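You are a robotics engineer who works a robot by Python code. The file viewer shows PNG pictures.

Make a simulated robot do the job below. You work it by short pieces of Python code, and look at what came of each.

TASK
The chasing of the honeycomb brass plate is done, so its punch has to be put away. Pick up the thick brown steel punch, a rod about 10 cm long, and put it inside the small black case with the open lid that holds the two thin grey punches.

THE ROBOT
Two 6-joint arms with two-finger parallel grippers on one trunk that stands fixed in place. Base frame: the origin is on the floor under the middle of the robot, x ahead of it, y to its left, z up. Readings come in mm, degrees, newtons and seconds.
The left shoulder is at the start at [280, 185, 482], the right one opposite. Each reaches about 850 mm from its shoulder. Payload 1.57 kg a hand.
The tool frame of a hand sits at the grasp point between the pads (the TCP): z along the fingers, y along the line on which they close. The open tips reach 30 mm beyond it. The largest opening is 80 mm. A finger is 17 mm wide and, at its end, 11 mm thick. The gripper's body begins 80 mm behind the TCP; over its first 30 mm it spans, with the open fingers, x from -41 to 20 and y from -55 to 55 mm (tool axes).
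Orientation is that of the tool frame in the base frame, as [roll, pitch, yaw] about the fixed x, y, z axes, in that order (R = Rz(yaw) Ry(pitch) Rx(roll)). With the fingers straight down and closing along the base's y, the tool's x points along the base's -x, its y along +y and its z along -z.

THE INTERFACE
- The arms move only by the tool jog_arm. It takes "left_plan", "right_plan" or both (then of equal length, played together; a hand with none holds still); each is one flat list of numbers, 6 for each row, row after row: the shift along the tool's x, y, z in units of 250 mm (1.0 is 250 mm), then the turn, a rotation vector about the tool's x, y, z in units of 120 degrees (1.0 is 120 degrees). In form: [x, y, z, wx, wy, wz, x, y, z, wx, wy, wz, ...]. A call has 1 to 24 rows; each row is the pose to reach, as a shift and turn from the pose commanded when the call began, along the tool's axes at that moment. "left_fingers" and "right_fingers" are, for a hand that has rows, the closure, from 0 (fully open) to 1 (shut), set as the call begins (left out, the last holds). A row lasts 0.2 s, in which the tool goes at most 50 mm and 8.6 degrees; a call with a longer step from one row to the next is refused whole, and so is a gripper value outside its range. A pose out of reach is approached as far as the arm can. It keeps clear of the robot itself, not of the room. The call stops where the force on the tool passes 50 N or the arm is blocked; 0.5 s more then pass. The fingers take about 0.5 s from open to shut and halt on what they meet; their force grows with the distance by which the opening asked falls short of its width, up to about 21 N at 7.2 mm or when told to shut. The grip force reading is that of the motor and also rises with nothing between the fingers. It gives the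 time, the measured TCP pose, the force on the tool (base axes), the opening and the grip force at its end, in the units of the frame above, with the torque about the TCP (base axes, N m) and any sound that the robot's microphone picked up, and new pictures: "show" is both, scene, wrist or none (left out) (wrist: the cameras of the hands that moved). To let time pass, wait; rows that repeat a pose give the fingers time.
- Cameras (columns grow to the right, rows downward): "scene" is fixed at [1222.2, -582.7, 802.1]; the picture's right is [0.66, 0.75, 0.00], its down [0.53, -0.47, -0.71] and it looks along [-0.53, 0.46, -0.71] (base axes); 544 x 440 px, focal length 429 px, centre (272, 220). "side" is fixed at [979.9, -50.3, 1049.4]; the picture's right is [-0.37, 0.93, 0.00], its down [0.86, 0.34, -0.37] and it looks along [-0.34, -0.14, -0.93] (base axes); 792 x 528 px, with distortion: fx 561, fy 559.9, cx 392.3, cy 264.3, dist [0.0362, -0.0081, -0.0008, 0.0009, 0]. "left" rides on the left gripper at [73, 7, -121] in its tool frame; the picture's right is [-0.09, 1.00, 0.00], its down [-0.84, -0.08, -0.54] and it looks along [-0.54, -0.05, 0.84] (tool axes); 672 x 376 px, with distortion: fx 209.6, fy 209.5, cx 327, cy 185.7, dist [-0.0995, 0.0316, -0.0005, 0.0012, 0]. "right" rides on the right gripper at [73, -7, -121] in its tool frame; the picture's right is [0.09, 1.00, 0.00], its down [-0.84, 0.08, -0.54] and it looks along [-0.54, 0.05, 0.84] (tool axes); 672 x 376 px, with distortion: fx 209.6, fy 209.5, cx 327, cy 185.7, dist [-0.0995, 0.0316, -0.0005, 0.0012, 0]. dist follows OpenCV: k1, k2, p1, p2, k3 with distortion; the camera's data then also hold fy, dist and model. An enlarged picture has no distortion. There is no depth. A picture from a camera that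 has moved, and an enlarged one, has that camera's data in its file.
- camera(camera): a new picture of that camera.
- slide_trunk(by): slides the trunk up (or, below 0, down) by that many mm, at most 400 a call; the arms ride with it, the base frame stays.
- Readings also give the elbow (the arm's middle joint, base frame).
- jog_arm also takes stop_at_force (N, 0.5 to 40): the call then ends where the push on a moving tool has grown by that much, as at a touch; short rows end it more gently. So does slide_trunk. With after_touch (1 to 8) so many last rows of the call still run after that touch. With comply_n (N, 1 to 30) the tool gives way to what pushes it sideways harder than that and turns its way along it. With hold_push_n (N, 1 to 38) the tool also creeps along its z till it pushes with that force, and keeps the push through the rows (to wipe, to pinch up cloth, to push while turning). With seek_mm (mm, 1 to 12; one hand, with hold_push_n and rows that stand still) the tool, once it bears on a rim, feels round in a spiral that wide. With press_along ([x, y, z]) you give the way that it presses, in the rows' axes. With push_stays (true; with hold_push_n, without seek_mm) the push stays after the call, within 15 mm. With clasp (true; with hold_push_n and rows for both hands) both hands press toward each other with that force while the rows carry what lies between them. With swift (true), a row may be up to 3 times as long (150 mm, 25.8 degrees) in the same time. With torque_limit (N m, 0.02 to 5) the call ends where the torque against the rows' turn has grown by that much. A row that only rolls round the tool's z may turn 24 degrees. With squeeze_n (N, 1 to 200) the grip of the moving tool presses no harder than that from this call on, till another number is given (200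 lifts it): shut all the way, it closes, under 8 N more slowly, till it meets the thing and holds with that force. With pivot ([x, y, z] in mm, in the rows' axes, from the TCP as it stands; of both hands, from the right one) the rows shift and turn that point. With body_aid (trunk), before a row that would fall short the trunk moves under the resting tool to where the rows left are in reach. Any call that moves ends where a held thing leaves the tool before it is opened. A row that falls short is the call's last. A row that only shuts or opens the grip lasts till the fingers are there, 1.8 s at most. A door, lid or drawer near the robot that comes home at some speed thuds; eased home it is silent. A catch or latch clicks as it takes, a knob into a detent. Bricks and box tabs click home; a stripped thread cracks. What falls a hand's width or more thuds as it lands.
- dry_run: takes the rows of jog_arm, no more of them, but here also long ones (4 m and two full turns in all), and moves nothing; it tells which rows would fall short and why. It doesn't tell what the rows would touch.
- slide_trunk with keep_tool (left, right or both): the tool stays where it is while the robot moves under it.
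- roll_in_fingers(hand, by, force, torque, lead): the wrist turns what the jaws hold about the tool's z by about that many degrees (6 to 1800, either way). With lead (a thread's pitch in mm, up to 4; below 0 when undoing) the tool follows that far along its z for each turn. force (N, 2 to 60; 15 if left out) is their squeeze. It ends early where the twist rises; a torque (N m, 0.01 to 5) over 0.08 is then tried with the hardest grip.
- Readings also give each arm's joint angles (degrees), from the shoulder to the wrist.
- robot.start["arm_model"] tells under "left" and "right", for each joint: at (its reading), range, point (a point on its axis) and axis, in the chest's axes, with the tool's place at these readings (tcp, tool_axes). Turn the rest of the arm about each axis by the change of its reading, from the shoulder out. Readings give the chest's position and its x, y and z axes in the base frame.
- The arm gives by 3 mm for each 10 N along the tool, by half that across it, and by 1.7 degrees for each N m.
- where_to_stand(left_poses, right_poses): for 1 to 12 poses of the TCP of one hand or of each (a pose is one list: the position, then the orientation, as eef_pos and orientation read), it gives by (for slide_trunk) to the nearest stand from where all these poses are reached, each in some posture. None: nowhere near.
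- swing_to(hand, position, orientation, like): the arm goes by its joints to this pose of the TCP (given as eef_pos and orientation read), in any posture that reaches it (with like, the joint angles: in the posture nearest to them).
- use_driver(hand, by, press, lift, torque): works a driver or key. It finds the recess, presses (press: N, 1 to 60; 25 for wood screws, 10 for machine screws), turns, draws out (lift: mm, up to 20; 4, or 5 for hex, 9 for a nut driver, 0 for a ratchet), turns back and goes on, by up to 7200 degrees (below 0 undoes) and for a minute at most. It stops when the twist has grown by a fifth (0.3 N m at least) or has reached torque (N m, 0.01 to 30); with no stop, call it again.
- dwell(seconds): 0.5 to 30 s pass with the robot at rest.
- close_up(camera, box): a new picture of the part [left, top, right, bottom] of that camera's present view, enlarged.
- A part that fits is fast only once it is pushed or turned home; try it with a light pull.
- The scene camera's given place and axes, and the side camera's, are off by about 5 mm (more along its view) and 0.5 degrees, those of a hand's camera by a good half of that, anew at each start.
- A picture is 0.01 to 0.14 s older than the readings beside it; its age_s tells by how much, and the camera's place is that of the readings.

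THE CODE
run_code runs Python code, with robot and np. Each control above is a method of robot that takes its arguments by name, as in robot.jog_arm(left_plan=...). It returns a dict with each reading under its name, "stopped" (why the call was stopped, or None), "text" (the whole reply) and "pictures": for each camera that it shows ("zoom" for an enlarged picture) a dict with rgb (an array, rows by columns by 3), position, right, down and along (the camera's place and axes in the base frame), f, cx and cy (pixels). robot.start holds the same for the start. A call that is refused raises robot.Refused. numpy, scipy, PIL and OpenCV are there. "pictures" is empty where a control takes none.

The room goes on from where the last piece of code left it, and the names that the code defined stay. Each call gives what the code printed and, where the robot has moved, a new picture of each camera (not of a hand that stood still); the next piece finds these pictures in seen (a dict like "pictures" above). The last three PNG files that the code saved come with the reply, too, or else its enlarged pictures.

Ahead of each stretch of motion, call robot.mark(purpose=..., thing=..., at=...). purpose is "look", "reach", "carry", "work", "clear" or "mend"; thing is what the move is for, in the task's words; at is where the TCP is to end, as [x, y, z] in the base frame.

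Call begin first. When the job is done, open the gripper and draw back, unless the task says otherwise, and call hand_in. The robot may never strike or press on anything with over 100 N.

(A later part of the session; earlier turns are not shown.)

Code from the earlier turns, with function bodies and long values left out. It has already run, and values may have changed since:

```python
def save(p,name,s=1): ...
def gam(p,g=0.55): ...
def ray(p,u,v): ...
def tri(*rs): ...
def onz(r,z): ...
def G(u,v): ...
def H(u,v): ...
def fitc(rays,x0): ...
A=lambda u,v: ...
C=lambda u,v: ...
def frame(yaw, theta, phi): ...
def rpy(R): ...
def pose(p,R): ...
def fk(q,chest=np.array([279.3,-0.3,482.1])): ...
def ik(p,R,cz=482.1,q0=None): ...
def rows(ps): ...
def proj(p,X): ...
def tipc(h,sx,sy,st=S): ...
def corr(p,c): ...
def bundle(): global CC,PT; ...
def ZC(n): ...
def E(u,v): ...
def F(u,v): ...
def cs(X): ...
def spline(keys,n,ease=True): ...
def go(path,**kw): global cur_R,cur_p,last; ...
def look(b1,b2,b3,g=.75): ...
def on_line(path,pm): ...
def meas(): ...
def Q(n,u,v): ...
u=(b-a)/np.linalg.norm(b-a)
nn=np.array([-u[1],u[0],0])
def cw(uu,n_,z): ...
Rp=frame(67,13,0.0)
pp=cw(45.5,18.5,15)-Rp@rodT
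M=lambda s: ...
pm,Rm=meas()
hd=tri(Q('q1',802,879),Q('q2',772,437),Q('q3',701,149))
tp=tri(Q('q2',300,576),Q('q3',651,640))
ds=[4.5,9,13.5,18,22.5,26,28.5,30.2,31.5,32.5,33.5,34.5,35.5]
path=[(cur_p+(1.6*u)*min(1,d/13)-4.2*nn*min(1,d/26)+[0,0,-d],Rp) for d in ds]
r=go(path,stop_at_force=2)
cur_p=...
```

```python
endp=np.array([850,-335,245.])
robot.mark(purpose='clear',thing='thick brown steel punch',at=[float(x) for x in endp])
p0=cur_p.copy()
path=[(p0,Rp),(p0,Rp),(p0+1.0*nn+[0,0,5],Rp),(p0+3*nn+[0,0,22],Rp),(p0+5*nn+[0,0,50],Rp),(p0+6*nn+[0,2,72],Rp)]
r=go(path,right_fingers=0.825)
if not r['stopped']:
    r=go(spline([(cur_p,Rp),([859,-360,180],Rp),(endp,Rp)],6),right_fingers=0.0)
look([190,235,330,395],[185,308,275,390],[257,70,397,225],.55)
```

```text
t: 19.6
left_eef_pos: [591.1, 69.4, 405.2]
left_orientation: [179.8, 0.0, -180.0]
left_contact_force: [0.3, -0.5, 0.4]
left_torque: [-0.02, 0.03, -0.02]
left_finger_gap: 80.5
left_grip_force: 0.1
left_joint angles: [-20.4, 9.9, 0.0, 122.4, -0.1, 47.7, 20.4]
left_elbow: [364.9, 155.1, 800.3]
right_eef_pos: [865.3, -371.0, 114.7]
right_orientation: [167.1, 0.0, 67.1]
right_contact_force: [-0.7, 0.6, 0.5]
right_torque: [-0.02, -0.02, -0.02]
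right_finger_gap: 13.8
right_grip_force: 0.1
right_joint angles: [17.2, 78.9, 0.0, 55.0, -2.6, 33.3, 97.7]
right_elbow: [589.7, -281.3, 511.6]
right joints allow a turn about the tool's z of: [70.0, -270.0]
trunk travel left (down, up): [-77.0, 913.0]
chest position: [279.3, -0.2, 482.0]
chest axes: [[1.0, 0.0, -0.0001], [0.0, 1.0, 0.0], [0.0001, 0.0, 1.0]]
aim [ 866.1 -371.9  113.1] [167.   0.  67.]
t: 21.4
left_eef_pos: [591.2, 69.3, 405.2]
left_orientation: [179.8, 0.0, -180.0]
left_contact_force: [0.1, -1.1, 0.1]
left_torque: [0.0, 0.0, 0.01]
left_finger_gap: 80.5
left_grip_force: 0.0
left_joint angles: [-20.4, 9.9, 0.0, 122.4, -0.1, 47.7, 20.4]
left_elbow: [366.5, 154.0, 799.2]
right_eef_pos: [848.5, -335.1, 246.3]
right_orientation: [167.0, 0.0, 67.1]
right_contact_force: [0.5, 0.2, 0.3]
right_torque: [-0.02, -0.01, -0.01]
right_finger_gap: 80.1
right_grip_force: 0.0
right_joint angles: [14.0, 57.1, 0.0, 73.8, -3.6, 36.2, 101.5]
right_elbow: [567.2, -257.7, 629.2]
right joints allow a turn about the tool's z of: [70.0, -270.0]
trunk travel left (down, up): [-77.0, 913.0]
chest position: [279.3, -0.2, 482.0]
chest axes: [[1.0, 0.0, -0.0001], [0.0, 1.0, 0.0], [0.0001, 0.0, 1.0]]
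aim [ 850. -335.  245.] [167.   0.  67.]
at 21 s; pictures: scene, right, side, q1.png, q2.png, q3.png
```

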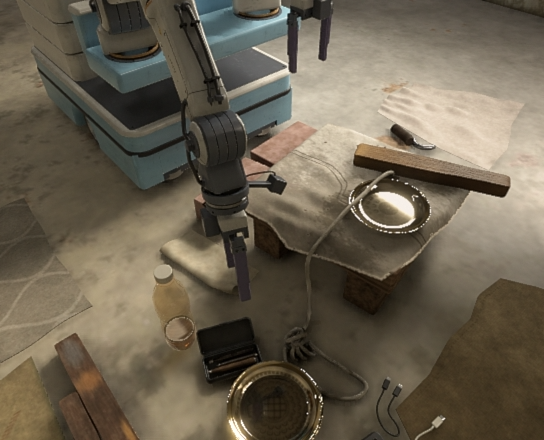

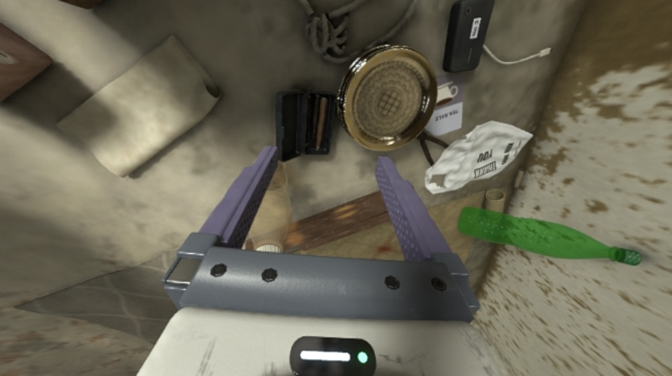

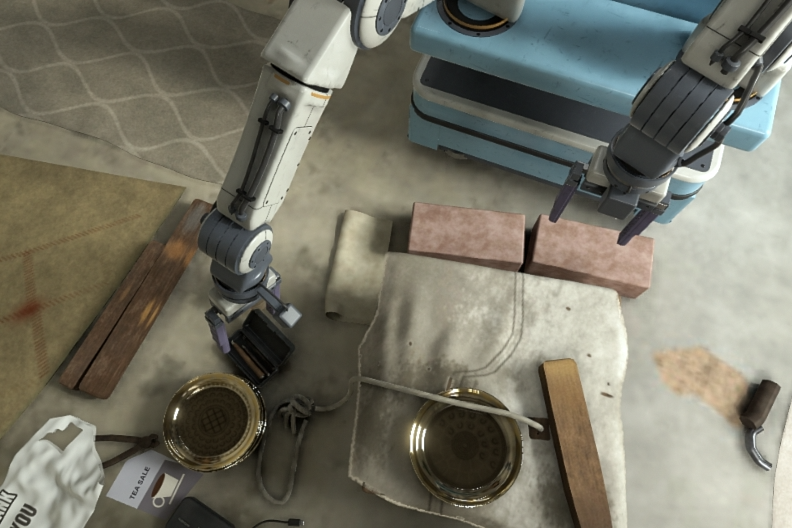

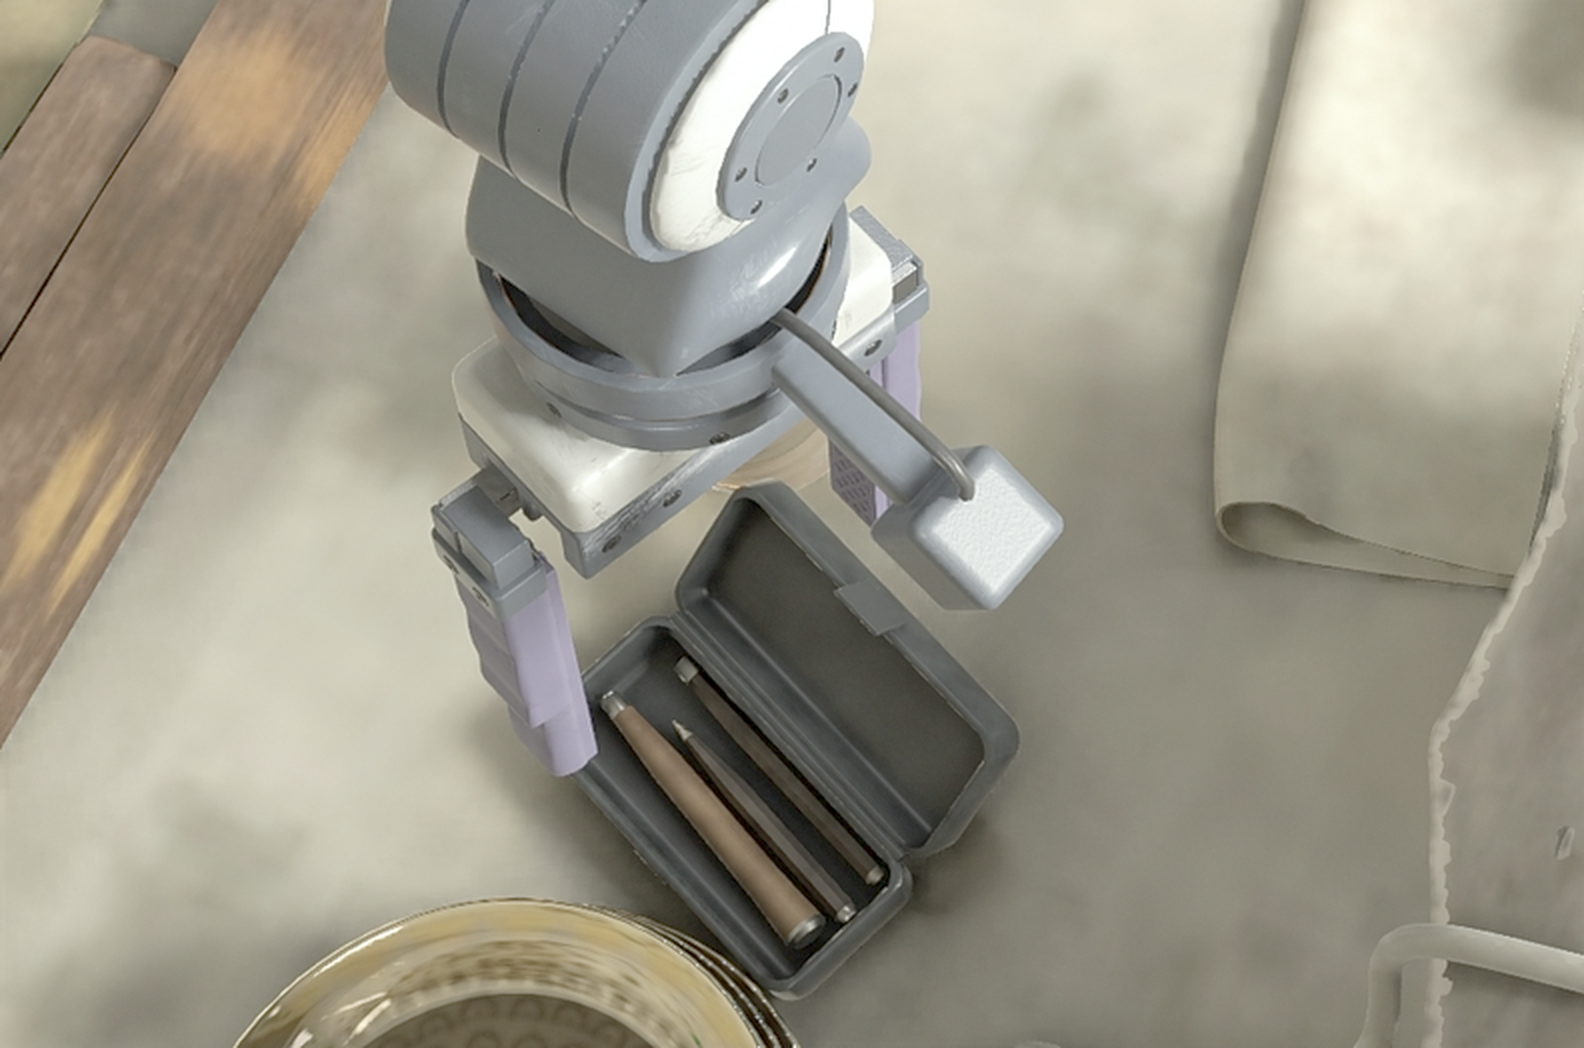

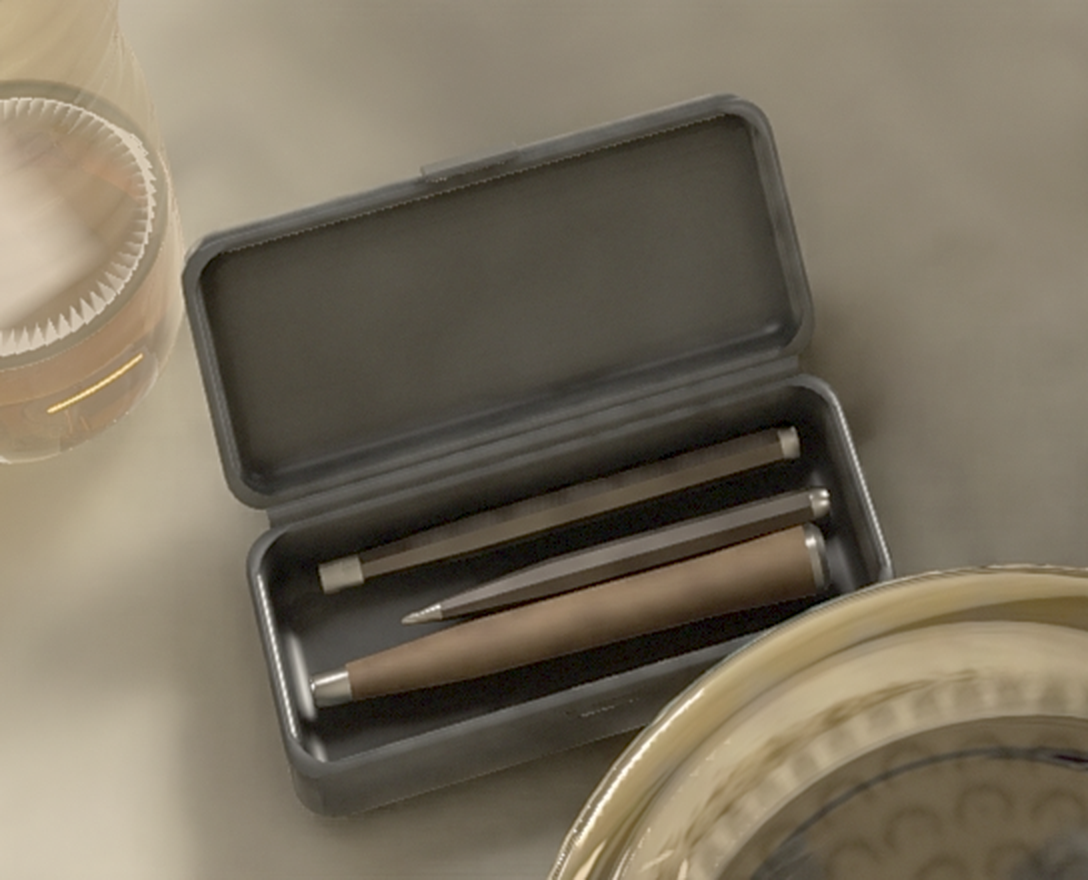

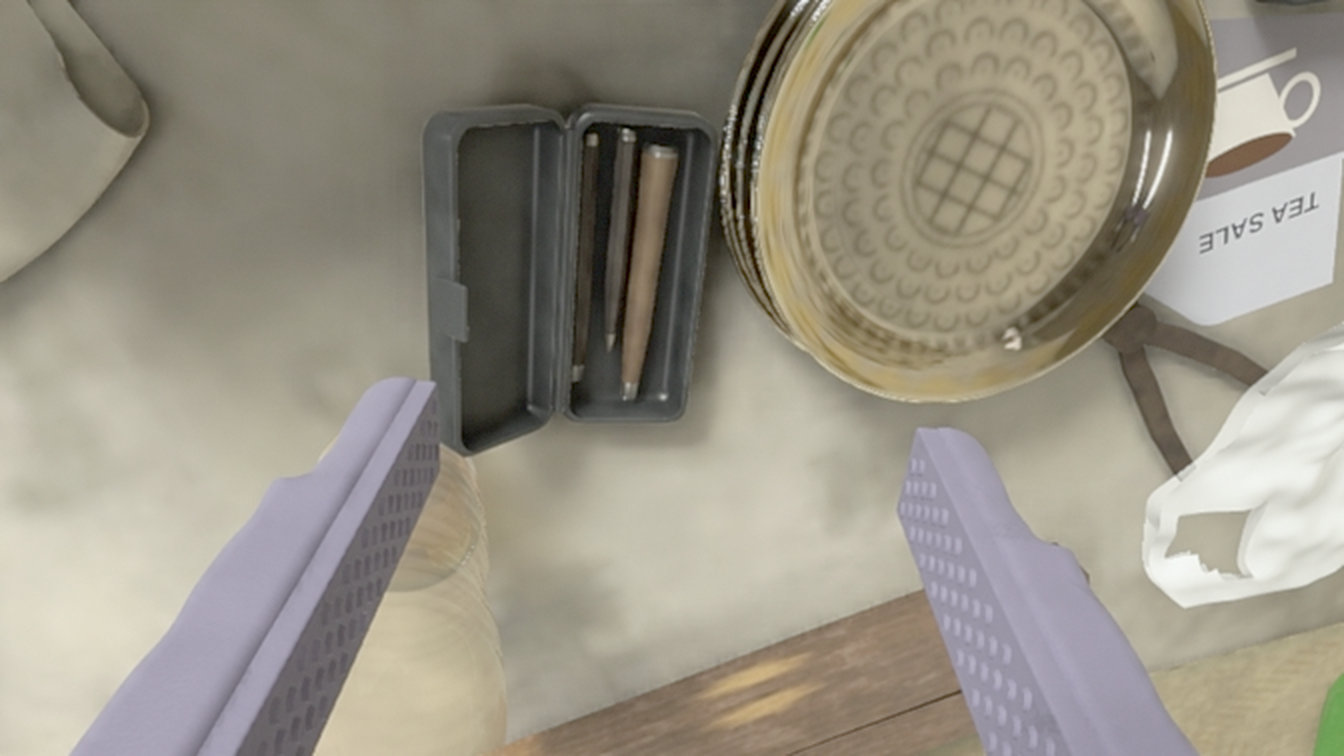

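Request:
hand_in()

```text
Handed in.
```

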